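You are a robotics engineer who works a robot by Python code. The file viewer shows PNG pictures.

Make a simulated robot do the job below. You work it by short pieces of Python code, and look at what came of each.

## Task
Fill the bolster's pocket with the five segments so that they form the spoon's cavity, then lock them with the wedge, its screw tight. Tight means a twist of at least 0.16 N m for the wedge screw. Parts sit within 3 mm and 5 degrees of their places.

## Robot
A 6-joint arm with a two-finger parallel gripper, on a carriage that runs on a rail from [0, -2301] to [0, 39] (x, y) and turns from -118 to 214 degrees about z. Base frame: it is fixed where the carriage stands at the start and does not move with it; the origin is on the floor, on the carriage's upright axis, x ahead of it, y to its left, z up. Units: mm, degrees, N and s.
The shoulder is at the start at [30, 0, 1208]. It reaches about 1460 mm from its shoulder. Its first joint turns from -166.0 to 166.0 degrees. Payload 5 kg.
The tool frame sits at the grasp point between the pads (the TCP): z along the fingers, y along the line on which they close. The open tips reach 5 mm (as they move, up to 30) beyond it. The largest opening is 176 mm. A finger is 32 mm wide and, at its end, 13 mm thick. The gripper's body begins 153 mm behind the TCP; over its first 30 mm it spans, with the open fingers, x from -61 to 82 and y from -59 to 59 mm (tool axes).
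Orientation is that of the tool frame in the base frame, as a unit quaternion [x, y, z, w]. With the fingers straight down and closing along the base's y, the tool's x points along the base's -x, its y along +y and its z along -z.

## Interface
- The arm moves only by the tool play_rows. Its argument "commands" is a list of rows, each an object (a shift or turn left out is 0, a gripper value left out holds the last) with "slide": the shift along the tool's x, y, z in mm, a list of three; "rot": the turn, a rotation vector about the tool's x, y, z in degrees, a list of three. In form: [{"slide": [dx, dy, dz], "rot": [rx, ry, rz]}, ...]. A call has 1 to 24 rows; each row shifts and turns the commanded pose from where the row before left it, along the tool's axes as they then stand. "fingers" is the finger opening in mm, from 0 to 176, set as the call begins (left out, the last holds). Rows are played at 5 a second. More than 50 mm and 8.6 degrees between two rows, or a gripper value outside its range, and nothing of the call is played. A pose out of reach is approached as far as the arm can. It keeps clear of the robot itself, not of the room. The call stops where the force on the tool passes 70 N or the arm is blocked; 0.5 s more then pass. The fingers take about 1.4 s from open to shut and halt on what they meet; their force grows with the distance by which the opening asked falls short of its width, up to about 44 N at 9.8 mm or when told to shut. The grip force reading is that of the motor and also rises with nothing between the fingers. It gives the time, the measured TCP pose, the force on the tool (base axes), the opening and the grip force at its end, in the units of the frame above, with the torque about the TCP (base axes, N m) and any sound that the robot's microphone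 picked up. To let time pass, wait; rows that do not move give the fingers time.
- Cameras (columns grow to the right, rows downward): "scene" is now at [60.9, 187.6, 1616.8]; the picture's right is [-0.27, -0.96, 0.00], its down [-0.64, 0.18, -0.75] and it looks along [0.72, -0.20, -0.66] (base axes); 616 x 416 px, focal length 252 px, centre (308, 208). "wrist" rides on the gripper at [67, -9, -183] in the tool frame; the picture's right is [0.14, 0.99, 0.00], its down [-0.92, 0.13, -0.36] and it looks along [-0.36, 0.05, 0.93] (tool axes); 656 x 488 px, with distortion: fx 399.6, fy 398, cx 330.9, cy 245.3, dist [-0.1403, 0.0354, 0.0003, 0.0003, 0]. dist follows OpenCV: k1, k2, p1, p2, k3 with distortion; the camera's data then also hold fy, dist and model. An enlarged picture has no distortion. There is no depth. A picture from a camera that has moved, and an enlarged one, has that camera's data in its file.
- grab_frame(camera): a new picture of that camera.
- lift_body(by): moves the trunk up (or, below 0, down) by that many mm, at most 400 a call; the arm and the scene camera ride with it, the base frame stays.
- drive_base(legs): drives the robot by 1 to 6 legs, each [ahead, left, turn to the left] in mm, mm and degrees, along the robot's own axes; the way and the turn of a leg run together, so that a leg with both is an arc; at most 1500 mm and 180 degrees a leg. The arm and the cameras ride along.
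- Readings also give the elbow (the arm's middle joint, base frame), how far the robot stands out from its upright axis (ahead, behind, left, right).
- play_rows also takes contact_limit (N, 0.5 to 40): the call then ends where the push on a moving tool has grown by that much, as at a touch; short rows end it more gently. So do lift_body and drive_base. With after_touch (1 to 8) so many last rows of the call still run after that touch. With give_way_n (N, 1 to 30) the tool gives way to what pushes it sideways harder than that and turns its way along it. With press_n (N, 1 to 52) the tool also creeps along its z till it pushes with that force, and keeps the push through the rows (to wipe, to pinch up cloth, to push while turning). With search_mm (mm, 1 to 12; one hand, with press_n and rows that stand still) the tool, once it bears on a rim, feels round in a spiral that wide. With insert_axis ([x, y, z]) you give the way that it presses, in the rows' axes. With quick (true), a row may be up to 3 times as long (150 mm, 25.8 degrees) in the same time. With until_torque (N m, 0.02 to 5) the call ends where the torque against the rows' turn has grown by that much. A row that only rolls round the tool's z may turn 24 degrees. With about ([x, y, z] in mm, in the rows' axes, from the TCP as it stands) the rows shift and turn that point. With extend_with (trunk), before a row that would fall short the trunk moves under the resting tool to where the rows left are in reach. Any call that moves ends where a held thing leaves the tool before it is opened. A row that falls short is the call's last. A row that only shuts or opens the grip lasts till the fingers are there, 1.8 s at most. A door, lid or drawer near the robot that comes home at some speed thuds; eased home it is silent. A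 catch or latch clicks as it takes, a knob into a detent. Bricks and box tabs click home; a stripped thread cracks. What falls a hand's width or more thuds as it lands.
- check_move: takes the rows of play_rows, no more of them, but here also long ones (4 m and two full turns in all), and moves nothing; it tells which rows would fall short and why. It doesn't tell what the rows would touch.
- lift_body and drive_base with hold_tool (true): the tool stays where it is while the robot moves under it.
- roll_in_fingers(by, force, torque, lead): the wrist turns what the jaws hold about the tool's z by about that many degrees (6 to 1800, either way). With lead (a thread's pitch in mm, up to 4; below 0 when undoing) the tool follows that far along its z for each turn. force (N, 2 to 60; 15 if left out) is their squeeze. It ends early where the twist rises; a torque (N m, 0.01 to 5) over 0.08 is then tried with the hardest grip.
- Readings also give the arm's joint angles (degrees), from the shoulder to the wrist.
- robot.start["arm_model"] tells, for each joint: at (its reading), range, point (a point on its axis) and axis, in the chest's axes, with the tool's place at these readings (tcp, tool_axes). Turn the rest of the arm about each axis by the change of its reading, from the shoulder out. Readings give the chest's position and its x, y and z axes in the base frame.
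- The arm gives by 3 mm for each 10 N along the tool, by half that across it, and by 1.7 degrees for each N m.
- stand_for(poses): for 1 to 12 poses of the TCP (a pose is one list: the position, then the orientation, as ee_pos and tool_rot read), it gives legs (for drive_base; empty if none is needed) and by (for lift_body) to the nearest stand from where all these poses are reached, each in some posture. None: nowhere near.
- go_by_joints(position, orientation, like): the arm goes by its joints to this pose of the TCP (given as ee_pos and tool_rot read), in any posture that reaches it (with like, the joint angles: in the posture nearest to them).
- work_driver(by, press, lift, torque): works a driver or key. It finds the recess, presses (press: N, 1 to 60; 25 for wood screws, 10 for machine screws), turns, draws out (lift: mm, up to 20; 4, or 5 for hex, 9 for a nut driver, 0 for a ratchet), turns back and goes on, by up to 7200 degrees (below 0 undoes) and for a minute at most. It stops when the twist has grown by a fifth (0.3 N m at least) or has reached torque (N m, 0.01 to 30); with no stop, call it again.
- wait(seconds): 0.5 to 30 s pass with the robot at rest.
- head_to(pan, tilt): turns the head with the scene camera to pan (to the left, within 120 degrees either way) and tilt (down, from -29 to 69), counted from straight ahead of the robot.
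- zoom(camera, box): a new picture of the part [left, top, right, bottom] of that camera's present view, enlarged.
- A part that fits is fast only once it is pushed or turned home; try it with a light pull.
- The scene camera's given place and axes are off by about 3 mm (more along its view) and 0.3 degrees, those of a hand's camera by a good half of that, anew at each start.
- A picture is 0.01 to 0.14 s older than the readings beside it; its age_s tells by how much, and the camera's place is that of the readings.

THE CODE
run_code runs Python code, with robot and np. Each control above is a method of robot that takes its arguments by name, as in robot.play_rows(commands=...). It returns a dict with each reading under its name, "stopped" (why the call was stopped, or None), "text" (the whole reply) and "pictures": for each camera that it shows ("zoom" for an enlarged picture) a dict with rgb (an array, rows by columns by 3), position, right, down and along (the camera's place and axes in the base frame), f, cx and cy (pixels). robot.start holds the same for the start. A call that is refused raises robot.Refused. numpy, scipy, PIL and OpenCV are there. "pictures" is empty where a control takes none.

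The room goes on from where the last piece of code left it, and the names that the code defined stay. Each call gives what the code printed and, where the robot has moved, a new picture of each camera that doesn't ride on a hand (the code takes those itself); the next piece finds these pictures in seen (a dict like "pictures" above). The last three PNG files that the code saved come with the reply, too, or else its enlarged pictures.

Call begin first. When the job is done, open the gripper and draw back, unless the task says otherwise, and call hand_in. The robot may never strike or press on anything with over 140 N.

Request:
begin()

```text
The code runs in /workdir/runs/start0.
time_s: 0.0
ee_pos: [576.2, -308.6, 1122.4]
tool_rot: [0.0, 1.0, 0.001, 0.0]
ft_force: [0.5, 0.5, 0.2]
moment: [0.0, 0.0, 0.01]
opening: 175.8
finger_force: 0.0
joint angles: [29.5, 22.8, 0.0, 117.7, 0.0, 39.5, -29.5]
elbow: [284.7, -144.7, 1789.3]
trunk travel left (down, up): [-175.0, 175.0]
robot x, y, heading: [-2.2, -1.2, 0.2]
stands out: [648.0, 247.0, 352.0, 2531.0]
chest position: [0.1, -0.1, 1207.1]
chest axes: [[1.0, 0.0, 0.0], [0.0, 1.0, 0.0], [0.0, 0.0, 1.0]]
head pan, tilt: [-15.5, 41.7]
at 0 s; pictures: scene
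```

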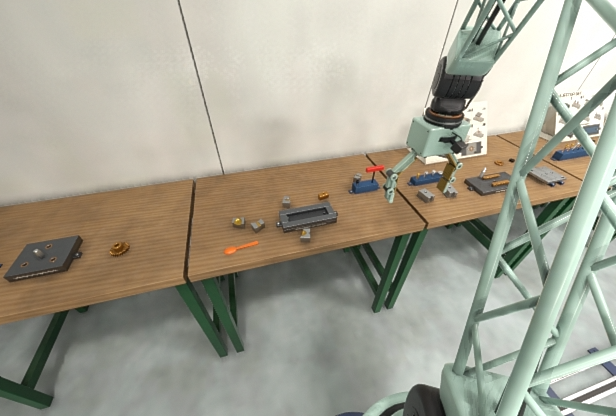

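```python
print(robot.start.keys())
print(robot.start['text'] if 'text' in robot.start else '')
print(robot.start['arm_model'])
from PIL import Image
r=robot.zoom(camera='scene',box=[210,150,400,275])
p=r['pictures']['zoom']
print({k:v for k,v in p.items() if k!='rgb'}, p['rgb'].shape)
Image.fromarray(p['rgb']).save('z1.png')
r=robot.zoom(camera='scene',box=[400,80,616,230])
Image.fromarray(r['pictures']['zoom']['rgb']).save('z2.png')
r=robot.grab_frame(camera='wrist')
p=r['pictures']['wrist']
print({k:v for k,v in p.items() if k!='rgb'}, p['rgb'].shape)
Image.fromarray(p['rgb']).save('w.png')
```

```text
dict_keys(['stopped', 'text', 'time_s', 'ee_pos', 'tool_rot', 'ft_force', 'moment', 'opening', 'finger_force', 'joint angles', 'elbow', 'trunk travel left (down, up)', 'robot x, y, heading', 'stands out', 'chest position', 'chest axes', 'head pan, tilt', 'pictures', 'arm_model'])
time_s: 0.0
ee_pos: [576.2, -308.6, 1122.4]
tool_rot: [0.0, 1.0, 0.001, 0.0]
ft_force: [0.5, 0.5, 0.2]
moment: [0.0, 0.0, 0.01]
opening: 175.8
finger_force: 0.0
joint angles: [29.5, 22.8, 0.0, 117.7, 0.0, 39.5, -29.5]
elbow: [284.7, -144.7, 1789.3]
trunk travel left (down, up): [-175.0, 175.0]
robot x, y, heading: [-2.2, -1.2, 0.2]
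stands out: [648.0, 247.0, 352.0, 2531.0]
chest position: [0.1, -0.1, 1207.1]
chest axes: [[1.0, 0.0, 0.0], [0.0, 1.0, 0.0], [0.0, 0.0, 1.0]]
head pan, tilt: [-15.5, 41.7]
{'at': [29.49, 22.82, 0.0, 117.68, 0.0, 39.5, -29.5], 'range': [[-164.0, 164.0], [-84.0, 118.0], [0.0, 0.0], [2.0, 147.0], [-164.0, 164.0], [-115.0, 115.0], [-172.0, 172.0]], 'point': [[30.0, 0.0, -178.0], [30.0, 0.0, 0.0], [95.8, -37.2, 179.6], [285.4, -144.5, 581.3], [399.0, -208.7, 493.8], [576.1, -308.9, 247.0], [576.1, -308.9, 177.0]], 'axis': [[0.0, 0.0, -1.0], [0.4923, 0.8704, 0.0], [0.0, 0.0, 0.0], [0.4923, 0.8704, 0.0], [0.5537, -0.3132, -0.7716], [0.4923, 0.8704, 0.0], [0.0001, 0.0, -1.0]], 'slides': [False, False, False, False, False, False, False], 'tcp': [576.1, -308.9, -86.0], 'tool_axes': [[-1.0, -0.0001, -0.0001], [-0.0001, 1.0, 0.0], [0.0001, 0.0, -1.0]]}
{'position': array([  60.9,  187.6, 1616.8]), 'right': array([-0.2666, -0.9638,  0.    ]), 'down': array([-0.6406,  0.1772, -0.7471]), 'along': array([ 0.7201, -0.1992, -0.6647]), 'f': 818.1, 'cx': 317.7, 'cy': 193.4, 'age_s': 0.087} (416, 616, 3)
{'position': array([ 509.3, -318.1, 1306.1]), 'right': array([-1.405e-01,  9.901e-01, -3.000e-04]), 'down': array([0.9227, 0.1311, 0.3623]), 'along': array([ 0.3588,  0.0507, -0.932 ]), 'f': 399.6, 'cx': 330.9, 'cy': 245.3, 'fy': 398.0, 'dist': array([-0.1403,  0.0354,  0.0003,  0.0003,  0.    ]), 'model': 'radial', 'age_s': 0.101} (488, 656, 3)
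at 0 s; pictures: z1.png, z2.png, w.png
```

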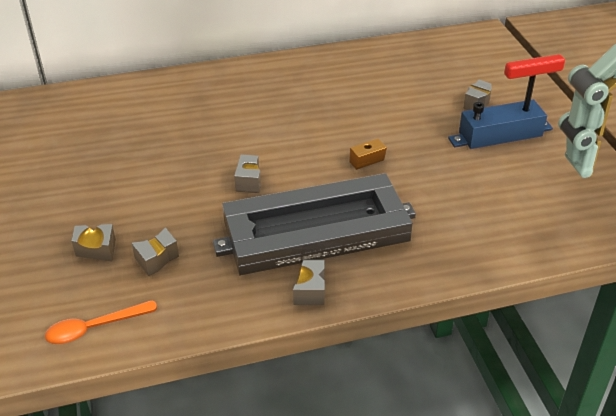

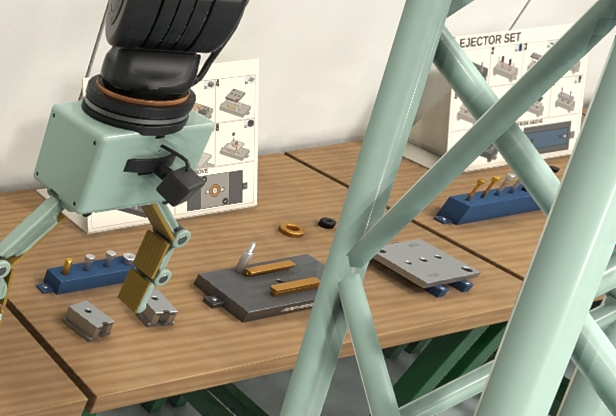

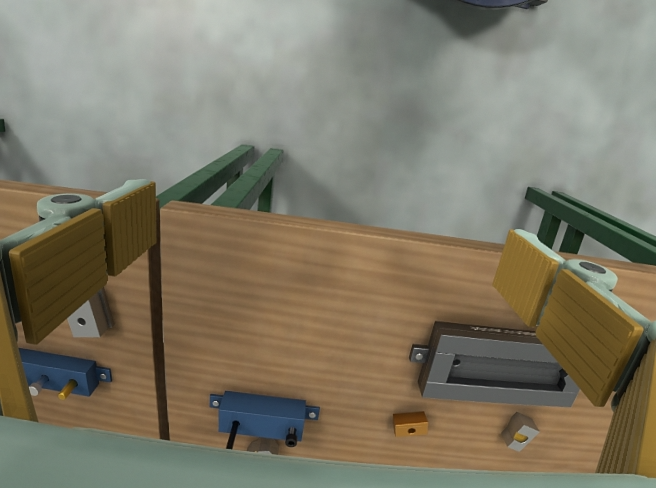

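```python
import cv2, json, pickle
from scipy.spatial.transform import Rotation as Rot
def ray(p,u,v):
    if 'dist' in p and p.get('dist') is not None:
        K=np.array([[p['f'],0,p['cx']],[0,p['fy'],p['cy']],[0,0,1]])
        xy=cv2.undistortPointsIter(np.array([[[u,v]]],float),K,np.array(p['dist']),None,None,(3,50,1e-9))[0,0]
    else:
        xy=[(u-p['cx'])/p['f'],(v-p['cy'])/p.get('fy',p['f'])]
    d=np.array(p['along'])+xy[0]*np.array(p['right'])+xy[1]*np.array(p['down'])
    return np.array(p['position'],float),d/np.linalg.norm(d)
def onz(p,u,v,z):
    o,d=ray(p,u,v); return o+d*(z-o[2])/d[2]
def proj(p,P):
    P=np.atleast_2d(np.array(P,float))-np.array(p['position'])
    X=np.stack([P@p['right'],P@p['down'],P@p['along']],1)
    x=X[:,0]/X[:,2];y=X[:,1]/X[:,2]
    if 'dist' in p and p.get('dist') is not None:
        k1,k2,p1,p2,k3=p['dist'];r2=x*x+y*y
        s=1+k1*r2+k2*r2*r2+k3*r2**3
        x,y=x*s+2*p1*x*y+p2*(r2+2*x*x),y*s+p1*(r2+2*y*y)+2*p2*x*y
    return np.stack([p['f']*x+p['cx'],p.get('fy',p['f'])*y+p['cy']],1)
def tri(obs):
    A=np.zeros((3,3));b=np.zeros(3)
    for p,u,v in obs:
        o,d=ray(p,u,v);M=np.eye(3)-np.outer(d,d);A+=M;b+=M@o
    X=np.linalg.solve(A,b)
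    res=[np.linalg.norm(np.cross(X-ray(*ob)[0],ray(*ob)[1])) for ob in obs]
    return X,np.round(res,2)
PIC={}
def zoom(cam,box,name):
    p=robot.zoom(camera=cam,box=[float(b) for b in box])['pictures']['zoom'];PIC[name]=p
    Image.fromarray(p['rgb']).save(name+'.png');return p
def grab(cam,name):
    p=robot.grab_frame(camera=cam)['pictures'][cam];PIC[name]=p
    Image.fromarray(p['rgb']).save(name+'.png');return p
np.set_printoptions(precision=2,suppress=True,linewidth=150)
w0=p
s0=robot.start['pictures']['scene']
z1=zoom('scene',[210,150,400,275],'z1')
print(tri([(w0,411,431),(z1,367,146)]))
print(tri([(w0,419,357),(z1,409,209)]))
print(tri([(w0,292,441),(z1,478,105)]))
zoom('scene',[270,190,345,245],'a1');zoom('scene',[218,205,280,260],'a2');zoom('scene',[338,158,398,204],'a3')
```

```text
(array([ 954.47, -134.37,  869.7 ]), array([1.63, 1.63]))
(array([ 824.81, -151.89,  857.23]), array([3.86, 3.86]))
(array([ 960.18, -308.81,  905.33]), array([0.8, 0.8]))
at 0 s; pictures: a1.png, a2.png, a3.png
```

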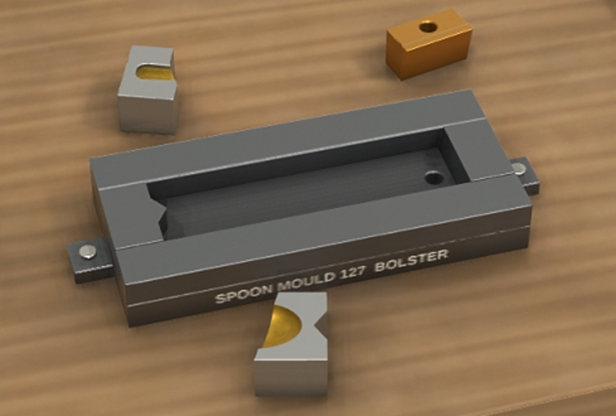

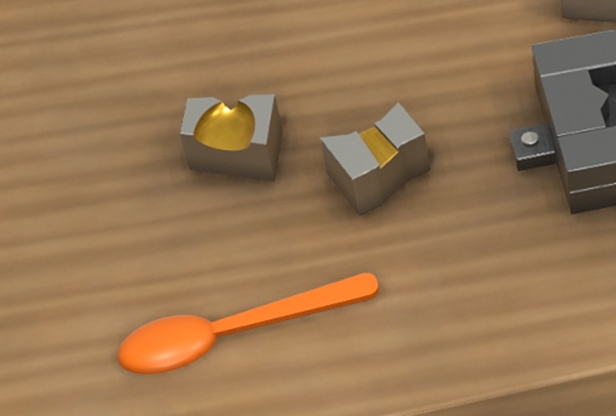

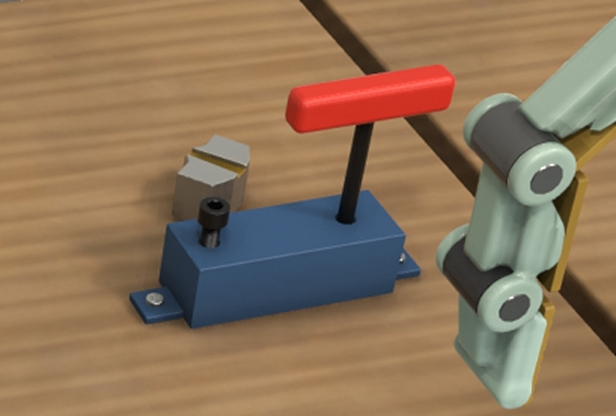

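```python
ST={'r':robot.start}
def upd(r):
    if 'ee_pos' in r: ST['r']=r
    return r
def pose():
    r=ST['r'];return np.array(r['ee_pos'],float),Rot.from_quat(r['tool_rot'])
def Rdown(yaw):
    # yaw about base z (deg) of the fingers-down orientation; yaw 0: closing along y
    return Rot.from_euler('z',yaw,degrees=True)*Rot.from_quat([0,1,0,0])
def mkrows(p0,R0,p1,R1,step=40,rstep=7):
    dR=(R0.inv()*R1).as_rotvec()
    n=int(max(1,np.ceil(np.linalg.norm(p1-p0)/step),np.ceil(np.degrees(np.linalg.norm(dR))/rstep)))
    rows=[];R=R0
    for i in range(n):
        rows.append({'slide':[float(x) for x in R.inv().apply((p1-p0)/n)],'rot':[float(x) for x in np.degrees(dR/n)]})
        R=R*Rot.from_rotvec(dR/n)
    return rows
def show(r):
    print('t',r['time_s'],'pos',r['ee_pos'],'rot',r['tool_rot'],'F',r['ft_force'],'M',r['moment'],'open',r['opening'],'grip',r['finger_force'],'stop',r['stopped'])
def move(p1,R1=None,step=40,rstep=7,verbose=True,**kw):
    p0,R0=pose();p1=np.array(p1,float)
    if R1 is None:R1=R0
    rows=mkrows(p0,R0,p1,R1,step,rstep)
    while rows:
        r=upd(robot.play_rows(commands=rows[:24],**kw));rows=rows[24:]
        if r['stopped']:break
    if verbose:show(r)
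    return r
r=move([760,-30,1122],Rdown(0))
print(r['text'])
r=move([840,-30,1020],Rdown(0))
print(r['pictures'].keys())
grab('wrist','w1')
```

```text
t 2.3 pos [757.1, -29.7, 1121.3] rot [0.001, 1.0, -0.005, -0.004] F [-0.1, 0.0, -0.2] M [0.02, -0.02, 0.03] open 175.8 grip 0.0 stop None
time_s: 2.3
ee_pos: [757.1, -29.7, 1121.3]
tool_rot: [0.001, 1.0, -0.005, -0.004]
ft_force: [-0.1, 0.0, -0.2]
moment: [0.02, -0.02, 0.03]
opening: 175.8
finger_force: 0.0
joint angles: [2.1, 29.7, 0.0, 104.4, -0.8, 46.3, -1.5]
elbow: [392.9, -13.9, 1750.0]
joints allow a turn about the tool's z of: [170.0, -170.0]
trunk travel left (down, up): [-175.0, 175.0]
robot x, y, heading: [-2.2, -1.2, 0.2]
stands out: [820.0, 247.0, 352.0, 2531.0]
chest position: [-0.1, -0.3, 1207.1]
chest axes: [[1.0, -0.0001, 0.0001], [0.0001, 1.0, 0.0002], [-0.0001, -0.0002, 1.0]]
head pan, tilt: [-15.5, 41.7]
t 3.6 pos [842.4, -29.7, 1020.0] rot [0.0, 1.0, 0.004, -0.004] F [0.0, 0.3, -0.8] M [0.02, -0.06, 0.0] open 175.8 grip 0.1 stop None
dict_keys([])
at 4 s; pictures: scene, w1.png
```

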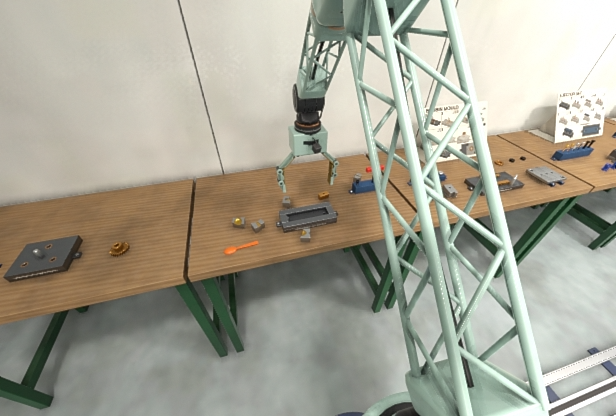

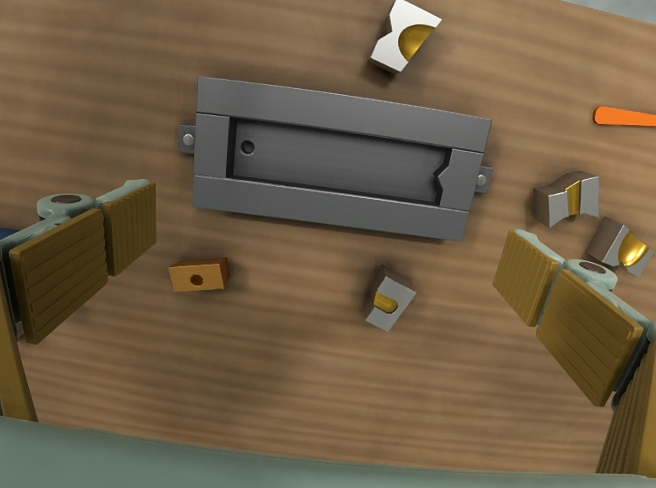

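```python
r=upd(robot.wait(seconds=0.5));show(r)
zoom('scene',[415,95,505,165],'a1')
zoom('wrist',[170,50,510,270],'b1')
zoom('wrist',[150,230,260,312],'b2')
```

```text
t 4.1 pos [841.2, -29.8, 1019.8] rot [0.0, 1.0, 0.002, 0.0] F [0.2, -0.2, 1.0] M [0.04, 0.0, 0.03] open 175.8 grip 0.0 stop None
at 4 s; pictures: scene, a1.png, b1.png, b2.png
```

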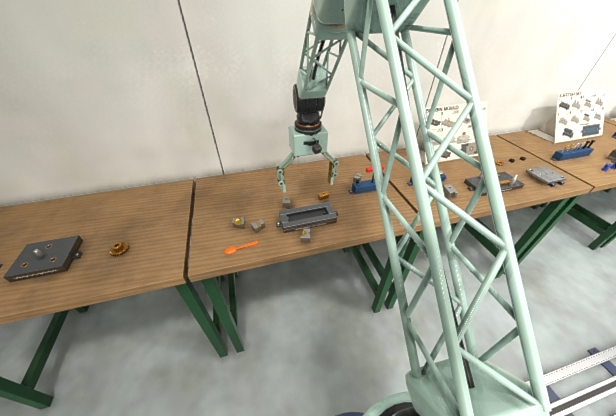

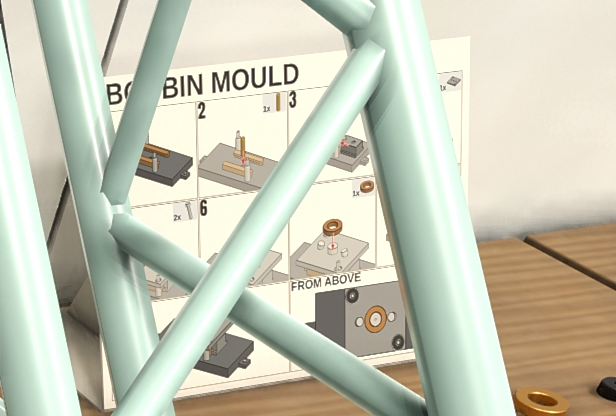

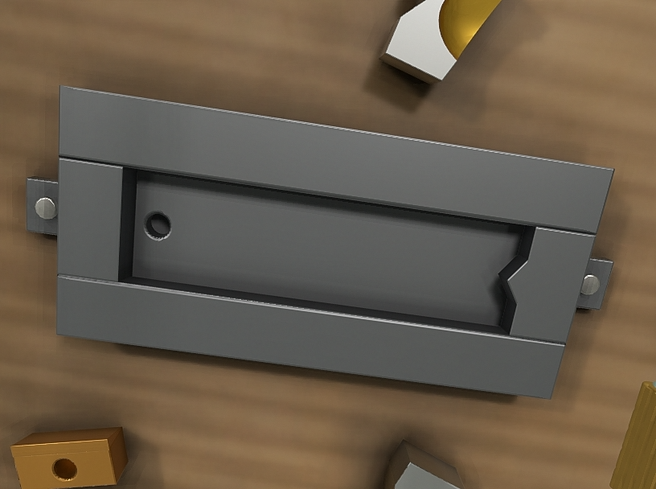

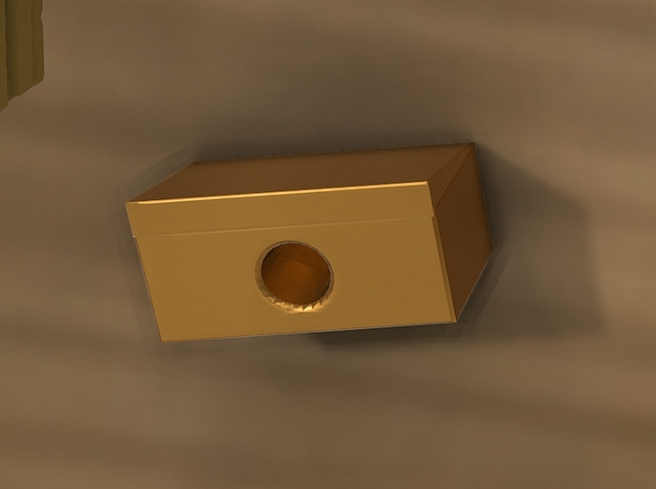

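```python
w1=grab('wrist','w1')
z1=PIC['z1']
print('A bowl tip',tri([(w1,408,33),(z1,310,274)]))
print('E handle end',tri([(w1,390,305),(z1,248,166)]))
print('C',tri([(w1,573,197),(z1,156,246)]))
print('B',tri([(w1,630,250),(z1,93,236)]))
print('wedge',tri([(w1,196,280),(z1,367,146)]))
print('D',onz(z1,478,90,880))
print('hole',tri([(w1,247,148),(z1,371,211)]))
print('key top',tri([(w0,232,441),(z1,528,105)]))
def settle(t=0.6):
    return upd(robot.wait(seconds=t))
def goto(p,R=None,step=40,rstep=7,fix=True,tol=0.4,**kw):
    r=move(p,R,step,rstep,verbose=False,**kw)
    if r['stopped']: show(r);return r
    r=settle(0.5)
    if fix:
        for i in range(2):
            p0,R0=pose()
            if np.linalg.norm(p0-np.array(p))>tol or (R is not None and np.degrees((R0.inv()*R).magnitude())>0.25):
                move(p,R,verbose=False);r=settle(0.5)
    show(r);return r
goto([790,-30,960],Rdown(0))
V=[]
def snap(name,boxes=()):
    p=grab('wrist',name);p['tcp'],p['R']=pose();return p
def wz(box,name):
    p=zoom('wrist',box,name);p['tcp'],p['R']=pose();return p
snap('w2')
```

```text
A bowl tip (array([722.67,  13.77, 875.68]), array([0.55, 0.55]))
E handle end (array([959.28,  44.3 , 866.29]), array([1.61, 1.61]))
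C (array([827.98, 190.58, 869.75]), array([0.24, 0.24]))
B (array([867.76, 267.81, 871.84]), array([1.79, 1.79]))
wedge (array([ 962.65, -141.14,  860.82]), array([3.12, 3.12]))
D [1028.39 -342.7   880.  ]
hole (array([ 830.72, -102.41,  856.  ]), array([1.45, 1.45]))
key top (array([ 967.8 , -393.01,  897.05]), array([11.7, 11.7]))
t 7.5 pos [789.7, -29.2, 959.3] rot [0.0, 1.0, -0.001, -0.001] F [-0.4, -0.8, 0.6] M [0.0, 0.02, 0.03] open 175.8 grip 0.1 stop None
at 7 s; pictures: scene, w1.png, w2.png
```

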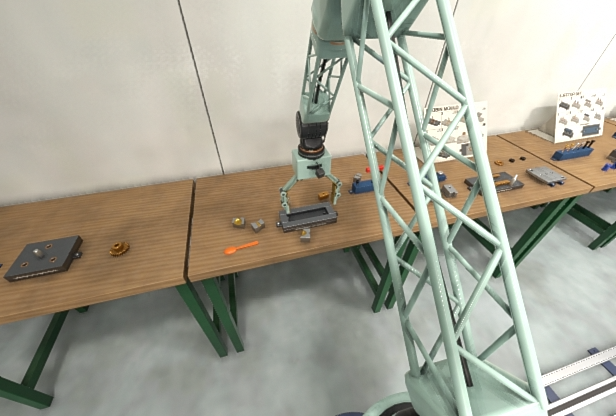

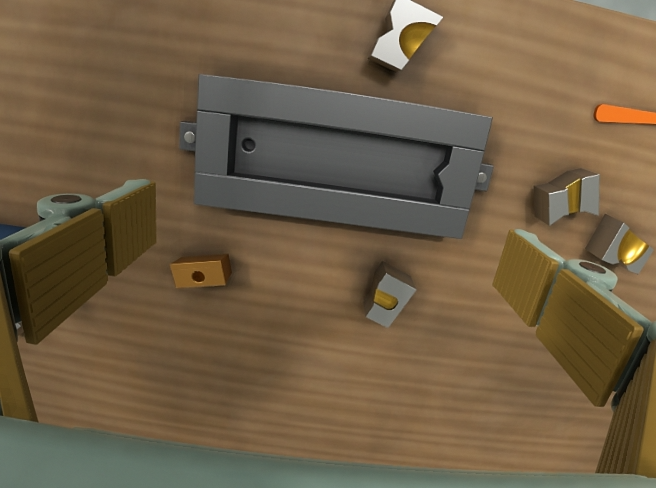

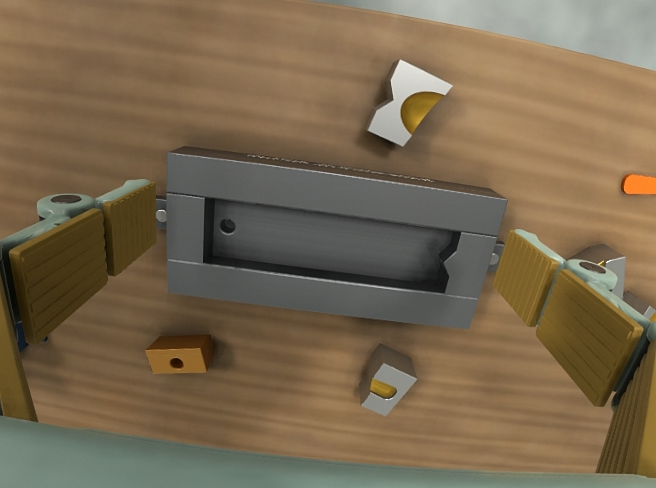

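```python
def campose():
    # nominal wrist cam from the present pose
    p,R=pose()
    return {'position':p+R.apply(CAM['t']),'right':R.apply(CAM['right']),'down':R.apply(CAM['down']),'along':R.apply(CAM['along']),'f':399.6,'fy':398.0,'cx':330.9,'cy':245.3,'dist':np.array([-0.1403,0.0354,0.0003,0.0003,0])}
w2=PIC['w2'];R=w2['R']
CAM={'t':R.inv().apply(w2['position']-w2['tcp']),'right':R.inv().apply(w2['right']),'down':R.inv().apply(w2['down']),'along':R.inv().apply(w2['along'])}
print(CAM)
def zat(P,name,w=112):
    u,v=proj(campose(),P)[0]
    h=w*488/656
    l=min(max(u-w/2,0),656-w);t=min(max(v-h/2,0),488-h)
    return wz([l,t,l+w,t+h],name)
PART={'A':[722,14,872],'E':[957,44,870],'C':[828,190,870],'B':[868,268,870],'W':[958,-138,865],'D':[1030,-343,872]}
p=zat(PART['A'],'A1',130);print({k:v for k,v in p.items() if k!='rgb'})
zat(PART['E'],'E1');
zat([832,-95,875],'P1a',150);
zat([832,65,875],'P1b',150);zat(PART['W'],'W1');wz([150,100,520,376],'P1')
def sheet(names,out,cols=2,scale=1.0):
    ims=[Image.fromarray(PIC[n]['rgb']) for n in names]
    w,h=ims[0].size;w=int(w*scale);h=int(h*scale)
    rows=(len(ims)+cols-1)//cols
    S=Image.new('RGB',(w*cols,h*rows))
    for i,im in enumerate(ims):S.paste(im.resize((w,h),Image.LANCZOS),((i%cols)*w,(i//cols)*h))
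    S.save(out+'.png')
sheet(['A1','E1','P1a','P1b'],'s')
```

```text
{'t': array([  65.97,   -9.97, -183.25]), 'right': array([ 0.14,  0.99, -0.  ]), 'down': array([-0.92,  0.13, -0.36]), 'along': array([-0.36,  0.05,  0.93])}
{'position': array([ 724.1,  -38.8, 1142.7]), 'right': array([-0.14,  0.99, -0.  ]), 'down': array([0.92, 0.13, 0.36]), 'along': array([ 0.36,  0.05, -0.93]), 'f': 1832.9, 'cx': -63.4, 'cy': 924.3, 'age_s': 0.103, 'tcp': array([789.7, -29.2, 959.3]), 'R': Rotation.from_matrix(array([[-1., -0., -0.],
                            [ 0.,  1., -0.],
                            [ 0., -0., -1.]]))}
at 7 s; pictures: W1.png, P1.png, s.png
```

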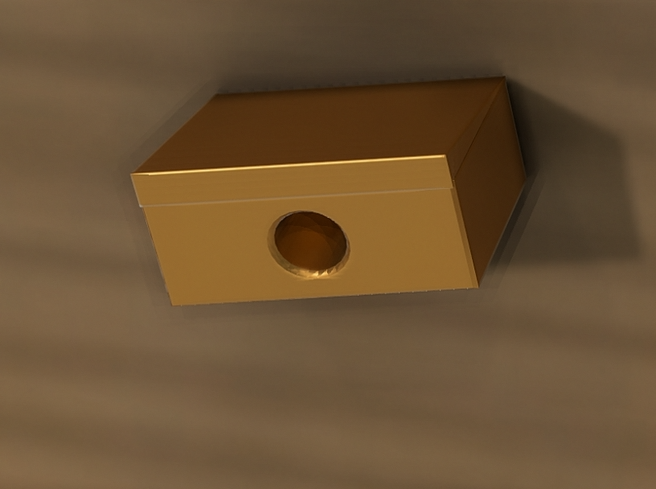

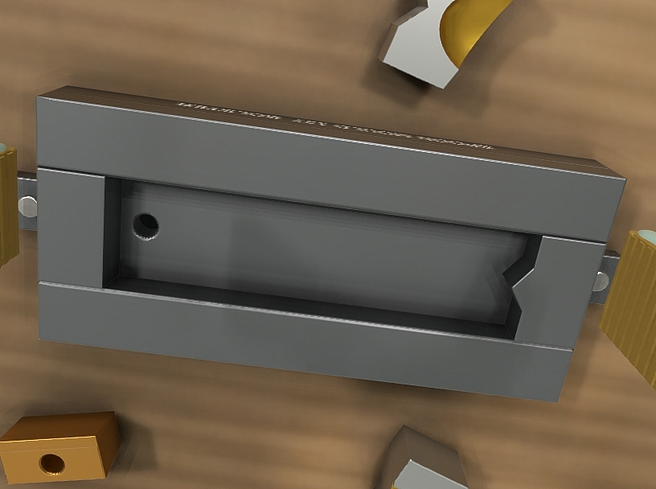

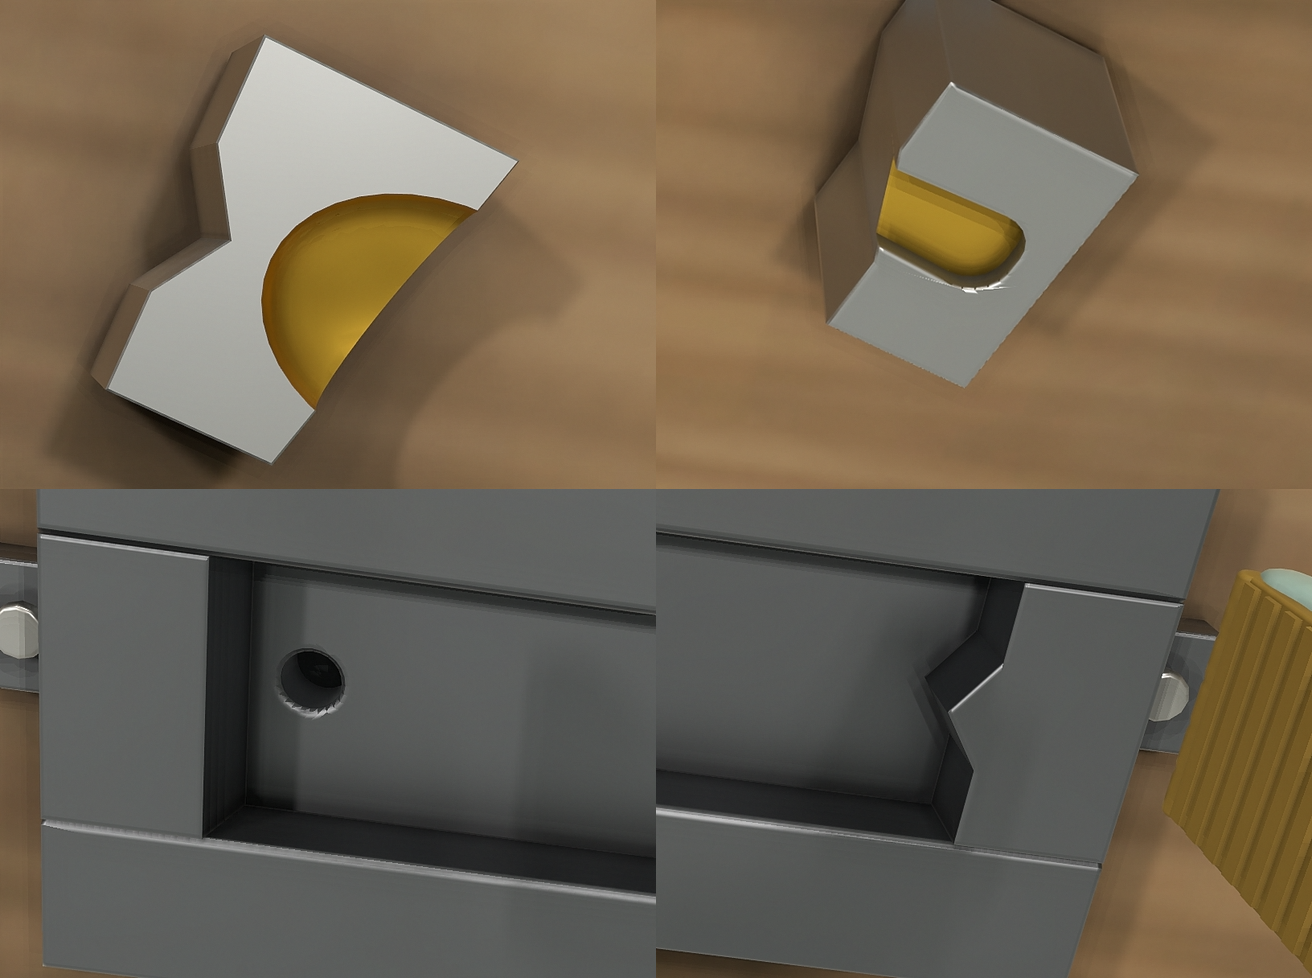

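```python
def camt(p): return p['R'].inv().apply(p['position']-p['tcp'])
goto([900,-20,960],Rdown(0))
p=snap('w3');print(camt(p))
zat(PART['E'],'E2');zat([832,-95,875],'P2a',150);zat([832,65,875],'P2b',150);zat(PART['W'],'W2');wz([120,0,520,298],'P2')
goto([840,-20,960],Rdown(90))
p=snap('w4');print(camt(p))
zat(PART['E'],'E3');zat([832,-95,875],'P3a',150);zat([832,65,875],'P3b',150);zat(PART['W'],'W3');zat(PART['A'],'A3',130)
goto([840,-20,960],Rdown(-90))
p=snap('w5');print(camt(p))
zat(PART['E'],'E4');zat([832,-95,875],'P4a',150);zat([832,65,875],'P4b',150);zat(PART['W'],'W4');zat(PART['A'],'A4',130)
sheet(['w3','w4','w5'],'s0')
sheet(['P2a','P2b','P3a','P3b','P4a','P4b'],'s1')
sheet(['E2','W2','E3','W3','E4','W4'],'s2')
```

```text
t 10.9 pos [899.7, -21.3, 960.7] rot [0.0, 1.0, -0.001, -0.001] F [-0.1, 0.4, 0.3] M [0.01, 0.0, -0.01] open 175.8 grip 0.2 stop None
[  67.47   -8.07 -184.65]
t 16.2 pos [839.6, -20.3, 960.0] rot [0.708, -0.707, 0.001, -0.001] F [0.0, 0.4, -0.5] M [0.01, -0.03, 0.01] open 175.8 grip 0.0 stop None
[  66.41   -9.23 -184.77]
t 22.2 pos [837.4, -13.7, 959.9] rot [0.999, 0.002, 0.004, 0.043] F [-1.4, 0.2, 0.5] M [0.02, 0.01, -0.03] open 175.8 grip 0.1 stop None
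[  66.54   -9.18 -184.66]
at 22 s; pictures: scene, s0.png, s1.png, s2.png
```

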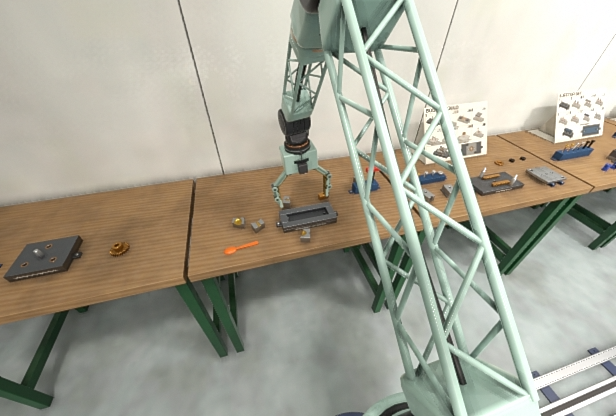

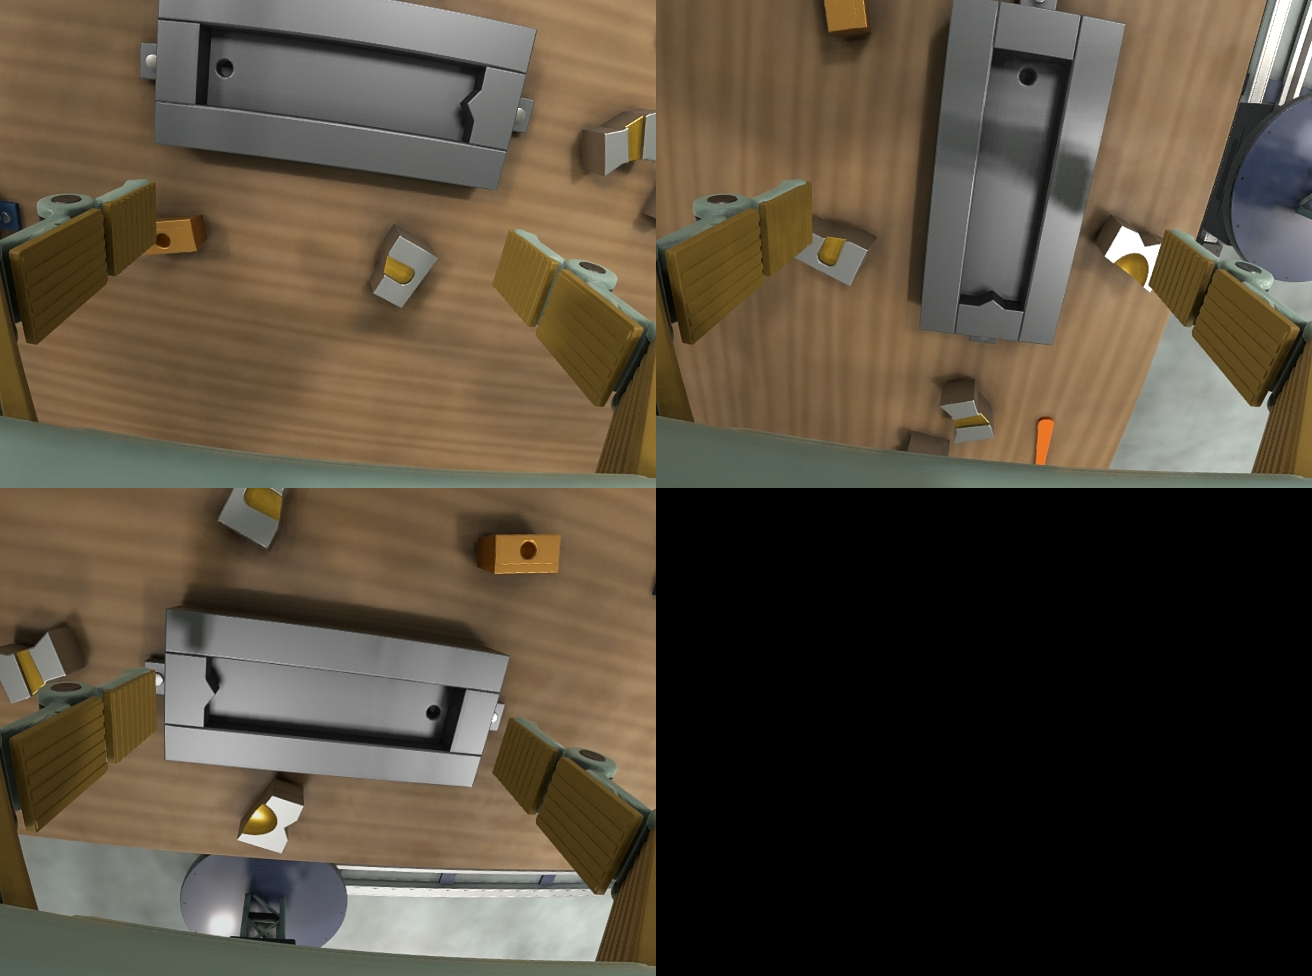

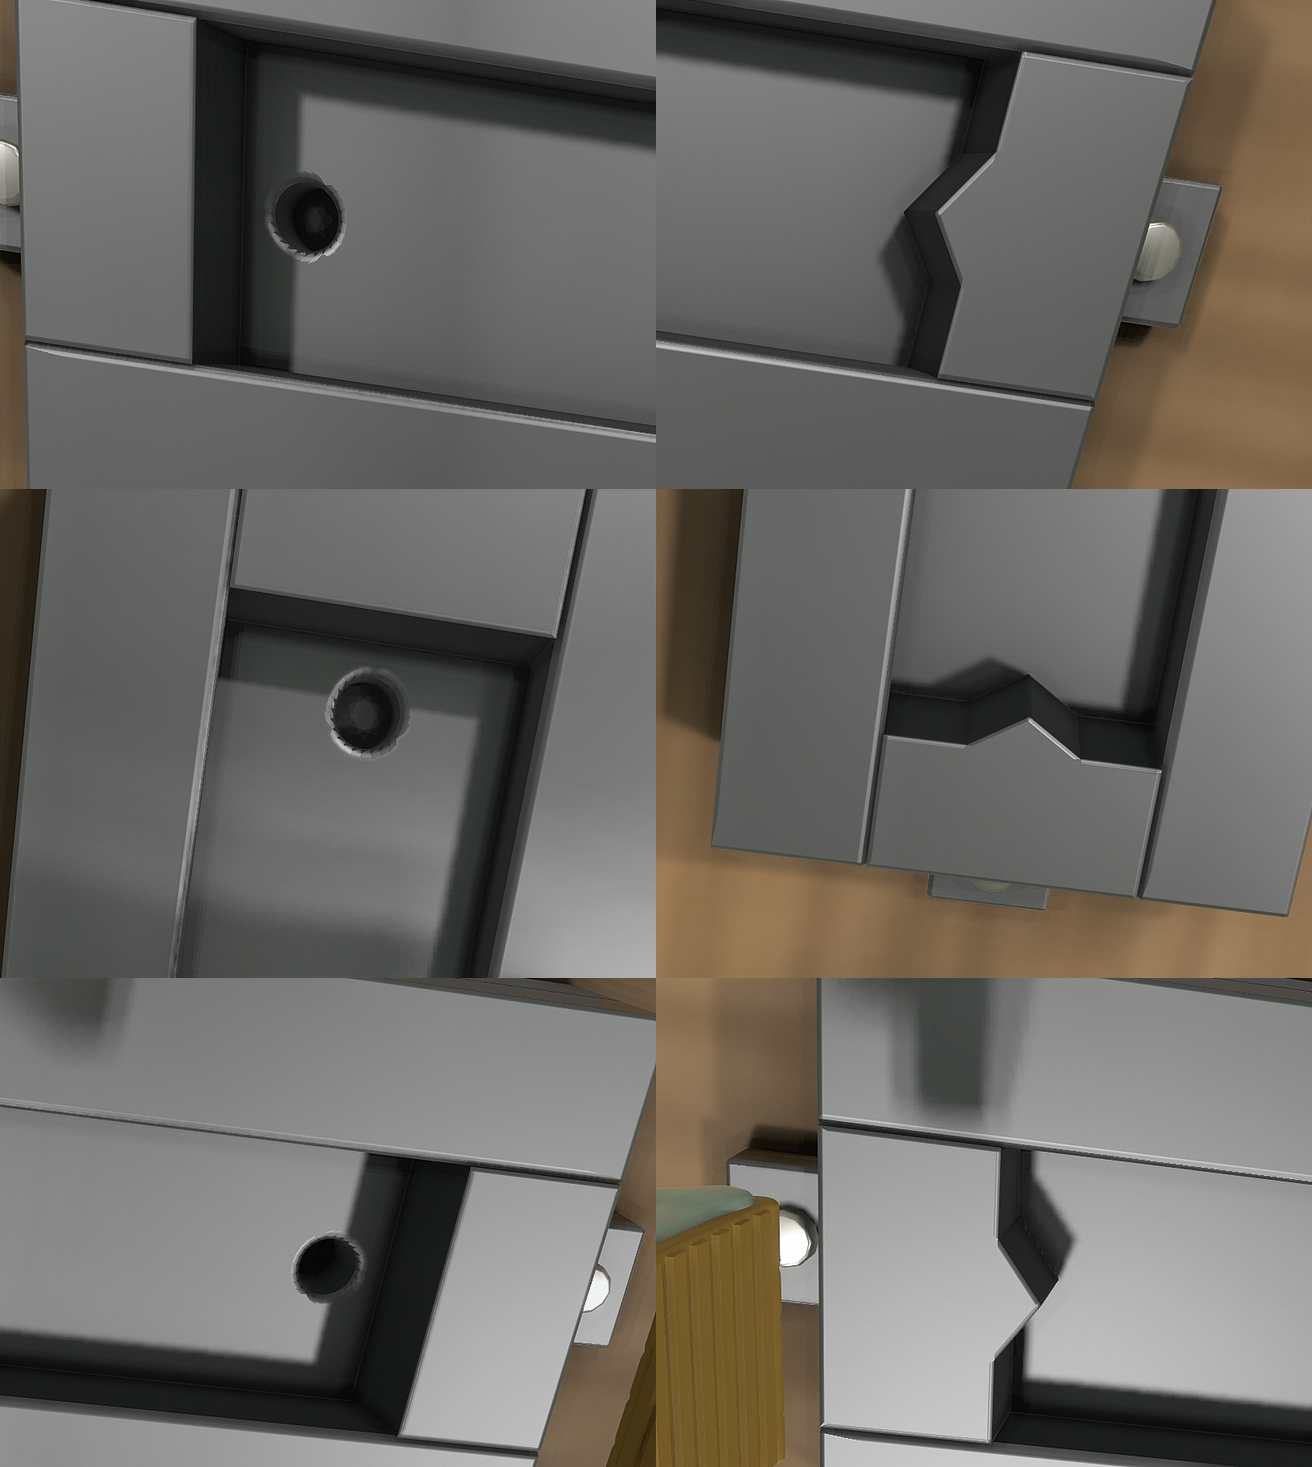

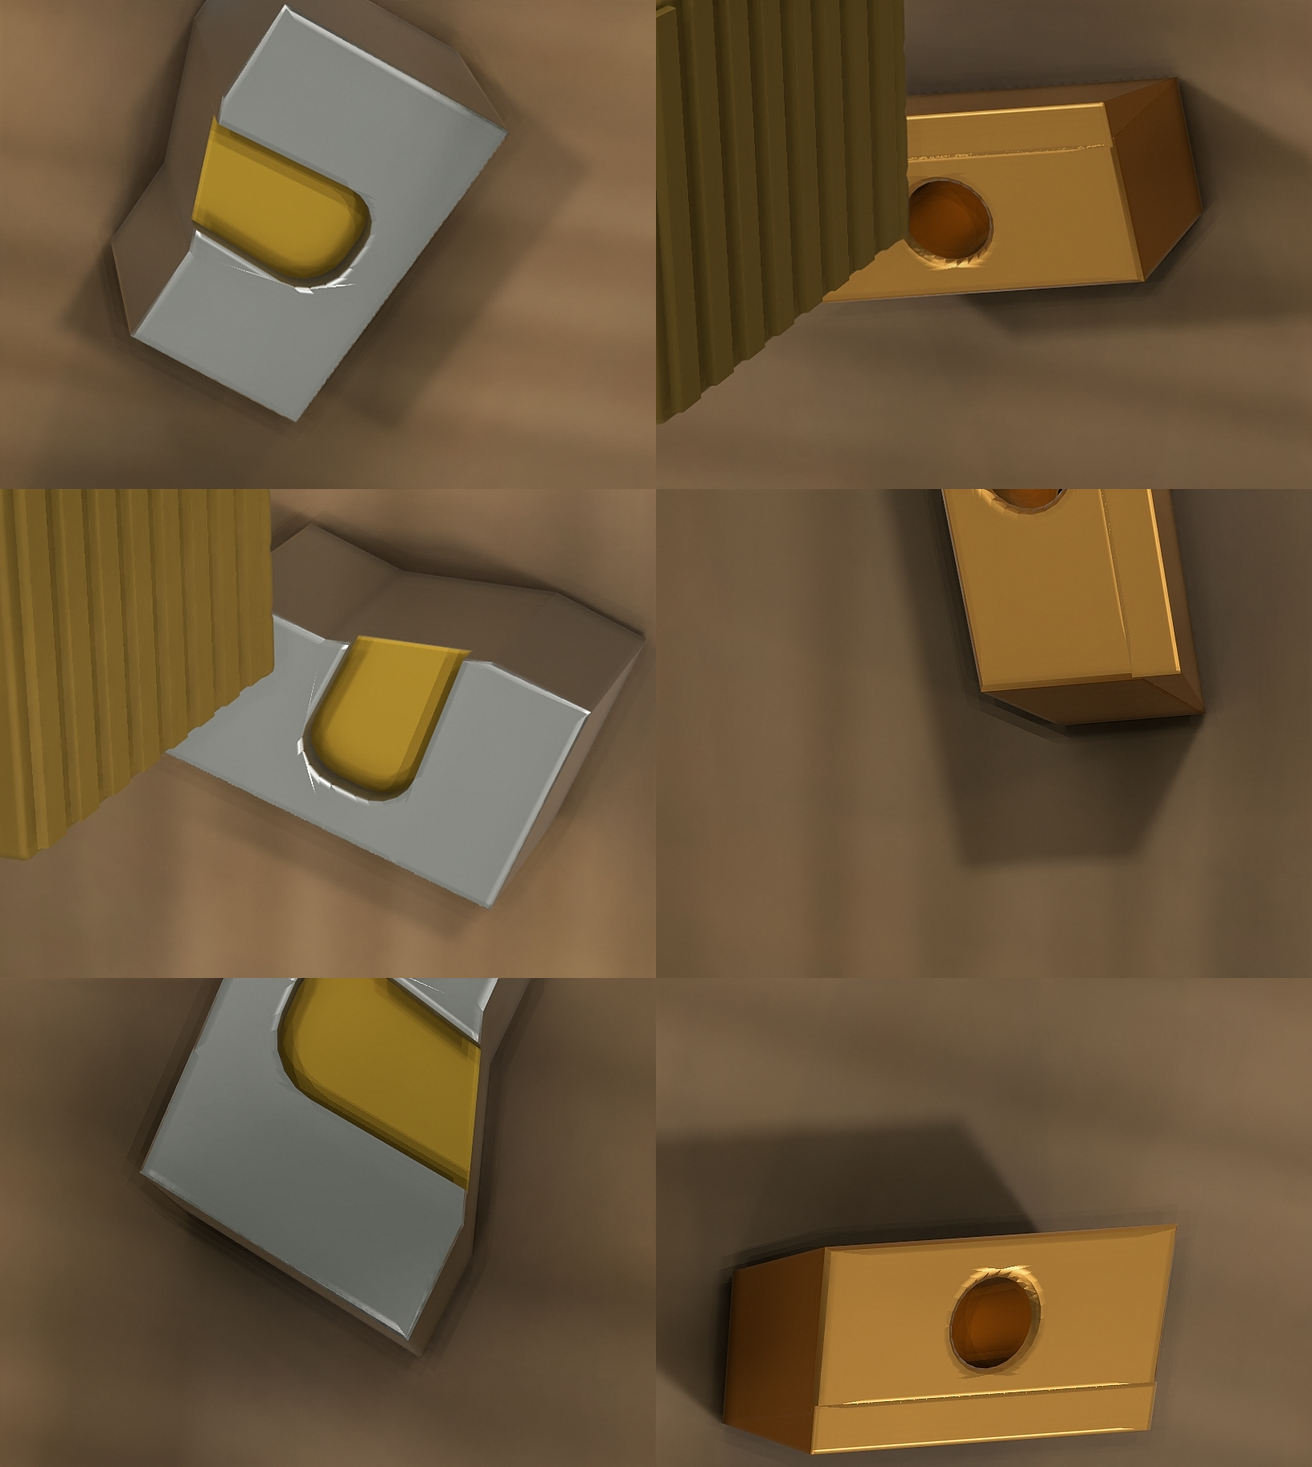

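```python
print(ST['r']['text'])
from scipy.optimize import least_squares
OB={'P1a':{'Wa':(208,68),'Wb':(203,347),'H':(311,193)},
'P1b':{'Ea':(370,96),'Va':(347,176),'Vt':(294,223),'Vb':(317,281),'Eb':(299,356)},
'P2a':{'Wa':(195,18),'Wb':(192,362),'H':(306,217)},
'P2b':{'Ea':(367,53),'Va':(340,152),'Vt':(281,213),'Vb':(305,284),'Eb':(282,377)},
'P3a':{'Wa':(555,149),'Wb':(231,98),'H':(367,223)},
'P3b':{'Ea':(505,281),'Va':(424,271),'Vt':(374,229),'Vb':(311,256),'Eb':(229,246)},
'P4a':{'Wa':(399,458),'Wb':(471,190),'H':(328,289)},
'P4b':{'Ea':(336,463),'Va':(336,384),'Vt':(383,327),'Vb':(342,263),'Eb':(344,171)}}
def corr(p,c):
    M=np.stack([p['right'],p['down'],p['along']],1)
    U,_,Vt=np.linalg.svd(M);M=U@Vt
    M2=M@Rot.from_rotvec(np.radians(c[3:6])).as_matrix()
    q=dict(p);q['position']=np.array(p['position'])+M@c[:3];q['right'],q['down'],q['along']=M2.T
    return q
def bundle(OB,c0=np.zeros(6),verbose=True):
    names=sorted({k for o in OB.values() for k in o})
    X0=[tri([(PIC[n],*o[k]) for n,o in OB.items() if k in o])[0] for k in names]
    def f(x):
        c=x[:6];X=x[6:].reshape(-1,3);res=[]
        for n,o in OB.items():
            q=corr(PIC[n],c)
            for k,uv in o.items():
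                P=X[names.index(k)]
                d=(P-q['position'])@q['along']
                res+=list((proj(q,P)[0]-uv)*d/q['f']/0.25)
        res+=list(c[:3]/1.7)+list(c[3:]/0.17)
        return np.array(res)
    s=least_squares(f,np.r_[c0,np.ravel(X0)])
    if verbose:
        print('c',s.x[:6],'rms mm',np.sqrt(np.mean((s.fun[:-6]*0.25)**2)))
        for k,X in zip(names,s.x[6:].reshape(-1,3)):print(k,X)
    return s.x[:6],dict(zip(names,s.x[6:].reshape(-1,3))),s
for k in ['Wa','Wb','H','Ea','Va','Vt','Vb','Eb']:print(k,tri([(PIC[n],*o[k]) for n,o in OB.items() if k in o]))
C,BX,s=bundle(OB);print((s.fun[:-6]*.25).reshape(-1,2).T)
```

```text
time_s: 22.2
ee_pos: [837.4, -13.7, 959.9]
tool_rot: [0.999, 0.002, 0.004, 0.043]
ft_force: [-1.4, 0.2, 0.5]
mean force: [-0.35, 0.1, 0.1]
moment: [0.02, 0.01, -0.03]
opening: 175.8
finger_force: 0.1
joint angles: [-1.1, 44.4, 0.0, 98.7, -8.4, 36.7, -172.5]
elbow: [518.2, 7.8, 1639.0]
trunk travel left (down, up): [-175.0, 175.0]
robot x, y, heading: [-2.2, -1.2, 0.2]
stands out: [926.0, 247.0, 352.0, 2531.0]
chest position: [0.8, 0.5, 1208.8]
chest axes: [[1.0, 0.0, 0.0], [0.0, 1.0, 0.0], [0.0, 0.0, 1.0]]
head pan, tilt: [-15.5, 41.7]
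Wa (array([ 800.85, -114.07,  886.72]), array([0.39, 0.34, 0.52, 0.61]))
Wb (array([ 848.88, -114.  ,  886.5 ]), array([0.55, 0.38, 0.54, 0.68]))
H (array([ 825.01, -101.01,  870.65]), array([0.42, 0.38, 0.69, 0.56]))
Ea (array([800.97,  62.32, 886.6 ]), array([0.24, 0.79, 0.51, 0.62]))
Va (array([815.  ,  62.16, 887.09]), array([0.18, 0.62, 0.7 , 0.63]))
Vt (array([824.82,  55.64, 886.31]), array([0.2 , 0.71, 0.54, 0.55]))
Vb (array([834.65,  62.07, 886.78]), array([0.22, 0.69, 0.63, 0.58]))
Eb (array([849.01,  62.26, 886.84]), array([0.26, 0.72, 0.6 , 0.58]))
c [ 1.21 -1.16 -2.95 -0.41 -0.24 -0.22] rms mm 0.28764975948494304
Ea [800.6   62.49 888.67]
Eb [848.81  62.56 889.02]
H [ 825.2  -101.16  872.98]
Va [814.68  62.38 889.16]
Vb [834.4   62.35 888.9 ]
Vt [824.55  55.87 888.41]
Wa [ 800.96 -114.36  888.83]
Wb [ 849.13 -114.19  888.7 ]
[[-0.28 -0.35 -0.29 -0.15  0.02 -0.15 -0.04 -0.28 -0.28 -0.17 -0.21 -0.22 -0.06 -0.21 -0.21 -0.19  0.57  0.37  0.49  0.31  0.5   0.34  0.53  0.34
  -0.23 -0.05  0.14 -0.16  0.25 -0.1  -0.03 -0.15]
 [ 0.09 -0.   -0.09  0.14  0.13  0.08  0.14  0.05  0.19  0.08  0.13 -0.22 -0.14 -0.11 -0.02 -0.1   0.35  0.43  0.62  0.26  0.35  0.31  0.25  0.36
  -0.4  -0.38 -0.49 -0.37 -0.58 -0.35 -0.4  -0.33]]
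at 22 s; pictures: none, as the robot has not moved
```

```python
move([840,-20,980],Rdown(120));goto([840,-20,980],Rdown(40),fix=False);r=goto([840,-20,980],Rdown(0));print(r['joint angles'])
def yawof(R):
    x=R.apply([-1,0,0]);return np.degrees(np.arctan2(x[1],x[0]))
def tilt(R):
    z=R.apply([0,0,1]);return np.degrees(z[:2])
T=[]
for i in range(6):
    d=[10,-10][i%2]
    upd(robot.play_rows(commands=[{'slide':[0,d,0]}]));r=settle(0.8)
    p=wz([150,30,520,306],'t%d'%i)
    print(r['ee_pos'],r['tool_rot'],p['position'],np.round(p['along']*1000,1),r['joint angles'],r['chest position'])
```

```text
t 24.5 pos [842.1, -21.1, 980.5] rot [0.866, -0.499, 0.003, 0.001] F [-0.3, 0.1, 0.4] M [0.0, 0.08, 0.0] open 175.8 grip 0.1 stop None
t 28.0 pos [838.3, -19.4, 979.9] rot [-0.342, 0.94, 0.0, -0.002] F [-0.7, -0.7, 0.1] M [-0.01, -0.02, 0.0] open 175.8 grip 0.0 stop None
t 32.3 pos [840.4, -21.6, 980.3] rot [-0.002, 1.0, -0.002, 0.002] F [-0.2, 0.5, -0.4] M [-0.01, -0.02, 0.0] open 175.8 grip 0.1 stop None
[1.4, 43.3, 0.0, 97.6, -0.5, 38.9, -1.3]
[838.8, -11.0, 980.3] [-0.002, 1.0, -0.003, 0.002] [ 772.2  -19.2 1165.1] [ 361.3   46.2 -931.3] [0.6, 43.2, 0.0, 97.8, -0.5, 38.8, -0.5] [0.8, 0.5, 1208.8]
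[841.0, -21.3, 979.5] [-0.002, 1.0, -0.003, 0.002] [ 771.9  -30.2 1164.2] [ 362.4   46.3 -930.9] [1.4, 43.3, 0.0, 97.7, -0.5, 38.9, -1.3] [0.8, 0.5, 1208.8]
[839.9, -11.8, 980.9] [-0.002, 1.0, -0.002, 0.001] [ 773.2  -19.2 1165.2] [ 361.6   46.4 -931.2] [0.7, 43.3, 0.0, 97.6, -0.5, 38.9, -0.5] [0.8, 0.5, 1208.8]
[840.0, -23.0, 980.3] [-0.002, 1.0, -0.002, 0.001] [ 773.1  -29.9 1164.1] [ 360.2   47.2 -931.7] [1.4, 43.3, 0.0, 97.7, -0.5, 38.9, -1.3] [0.8, 0.5, 1208.8]
[840.4, -11.8, 980.0] [-0.002, 1.0, -0.002, 0.002] [ 772.9  -19.6 1163.8] [ 361.7   47.3 -931.2] [0.7, 43.3, 0.0, 97.6, -0.5, 38.9, -0.5] [0.8, 0.5, 1208.8]
[839.6, -20.7, 980.6] [-0.002, 1.0, -0.002, 0.002] [ 773.9  -28.6 1163.8] [ 361.4   47.2 -931.2] [1.3, 43.3, 0.0, 97.6, -0.5, 38.9, -1.2] [0.8, 0.5, 1208.8]
at 41 s; pictures: scene, t3.png, t4.png, t5.png
```

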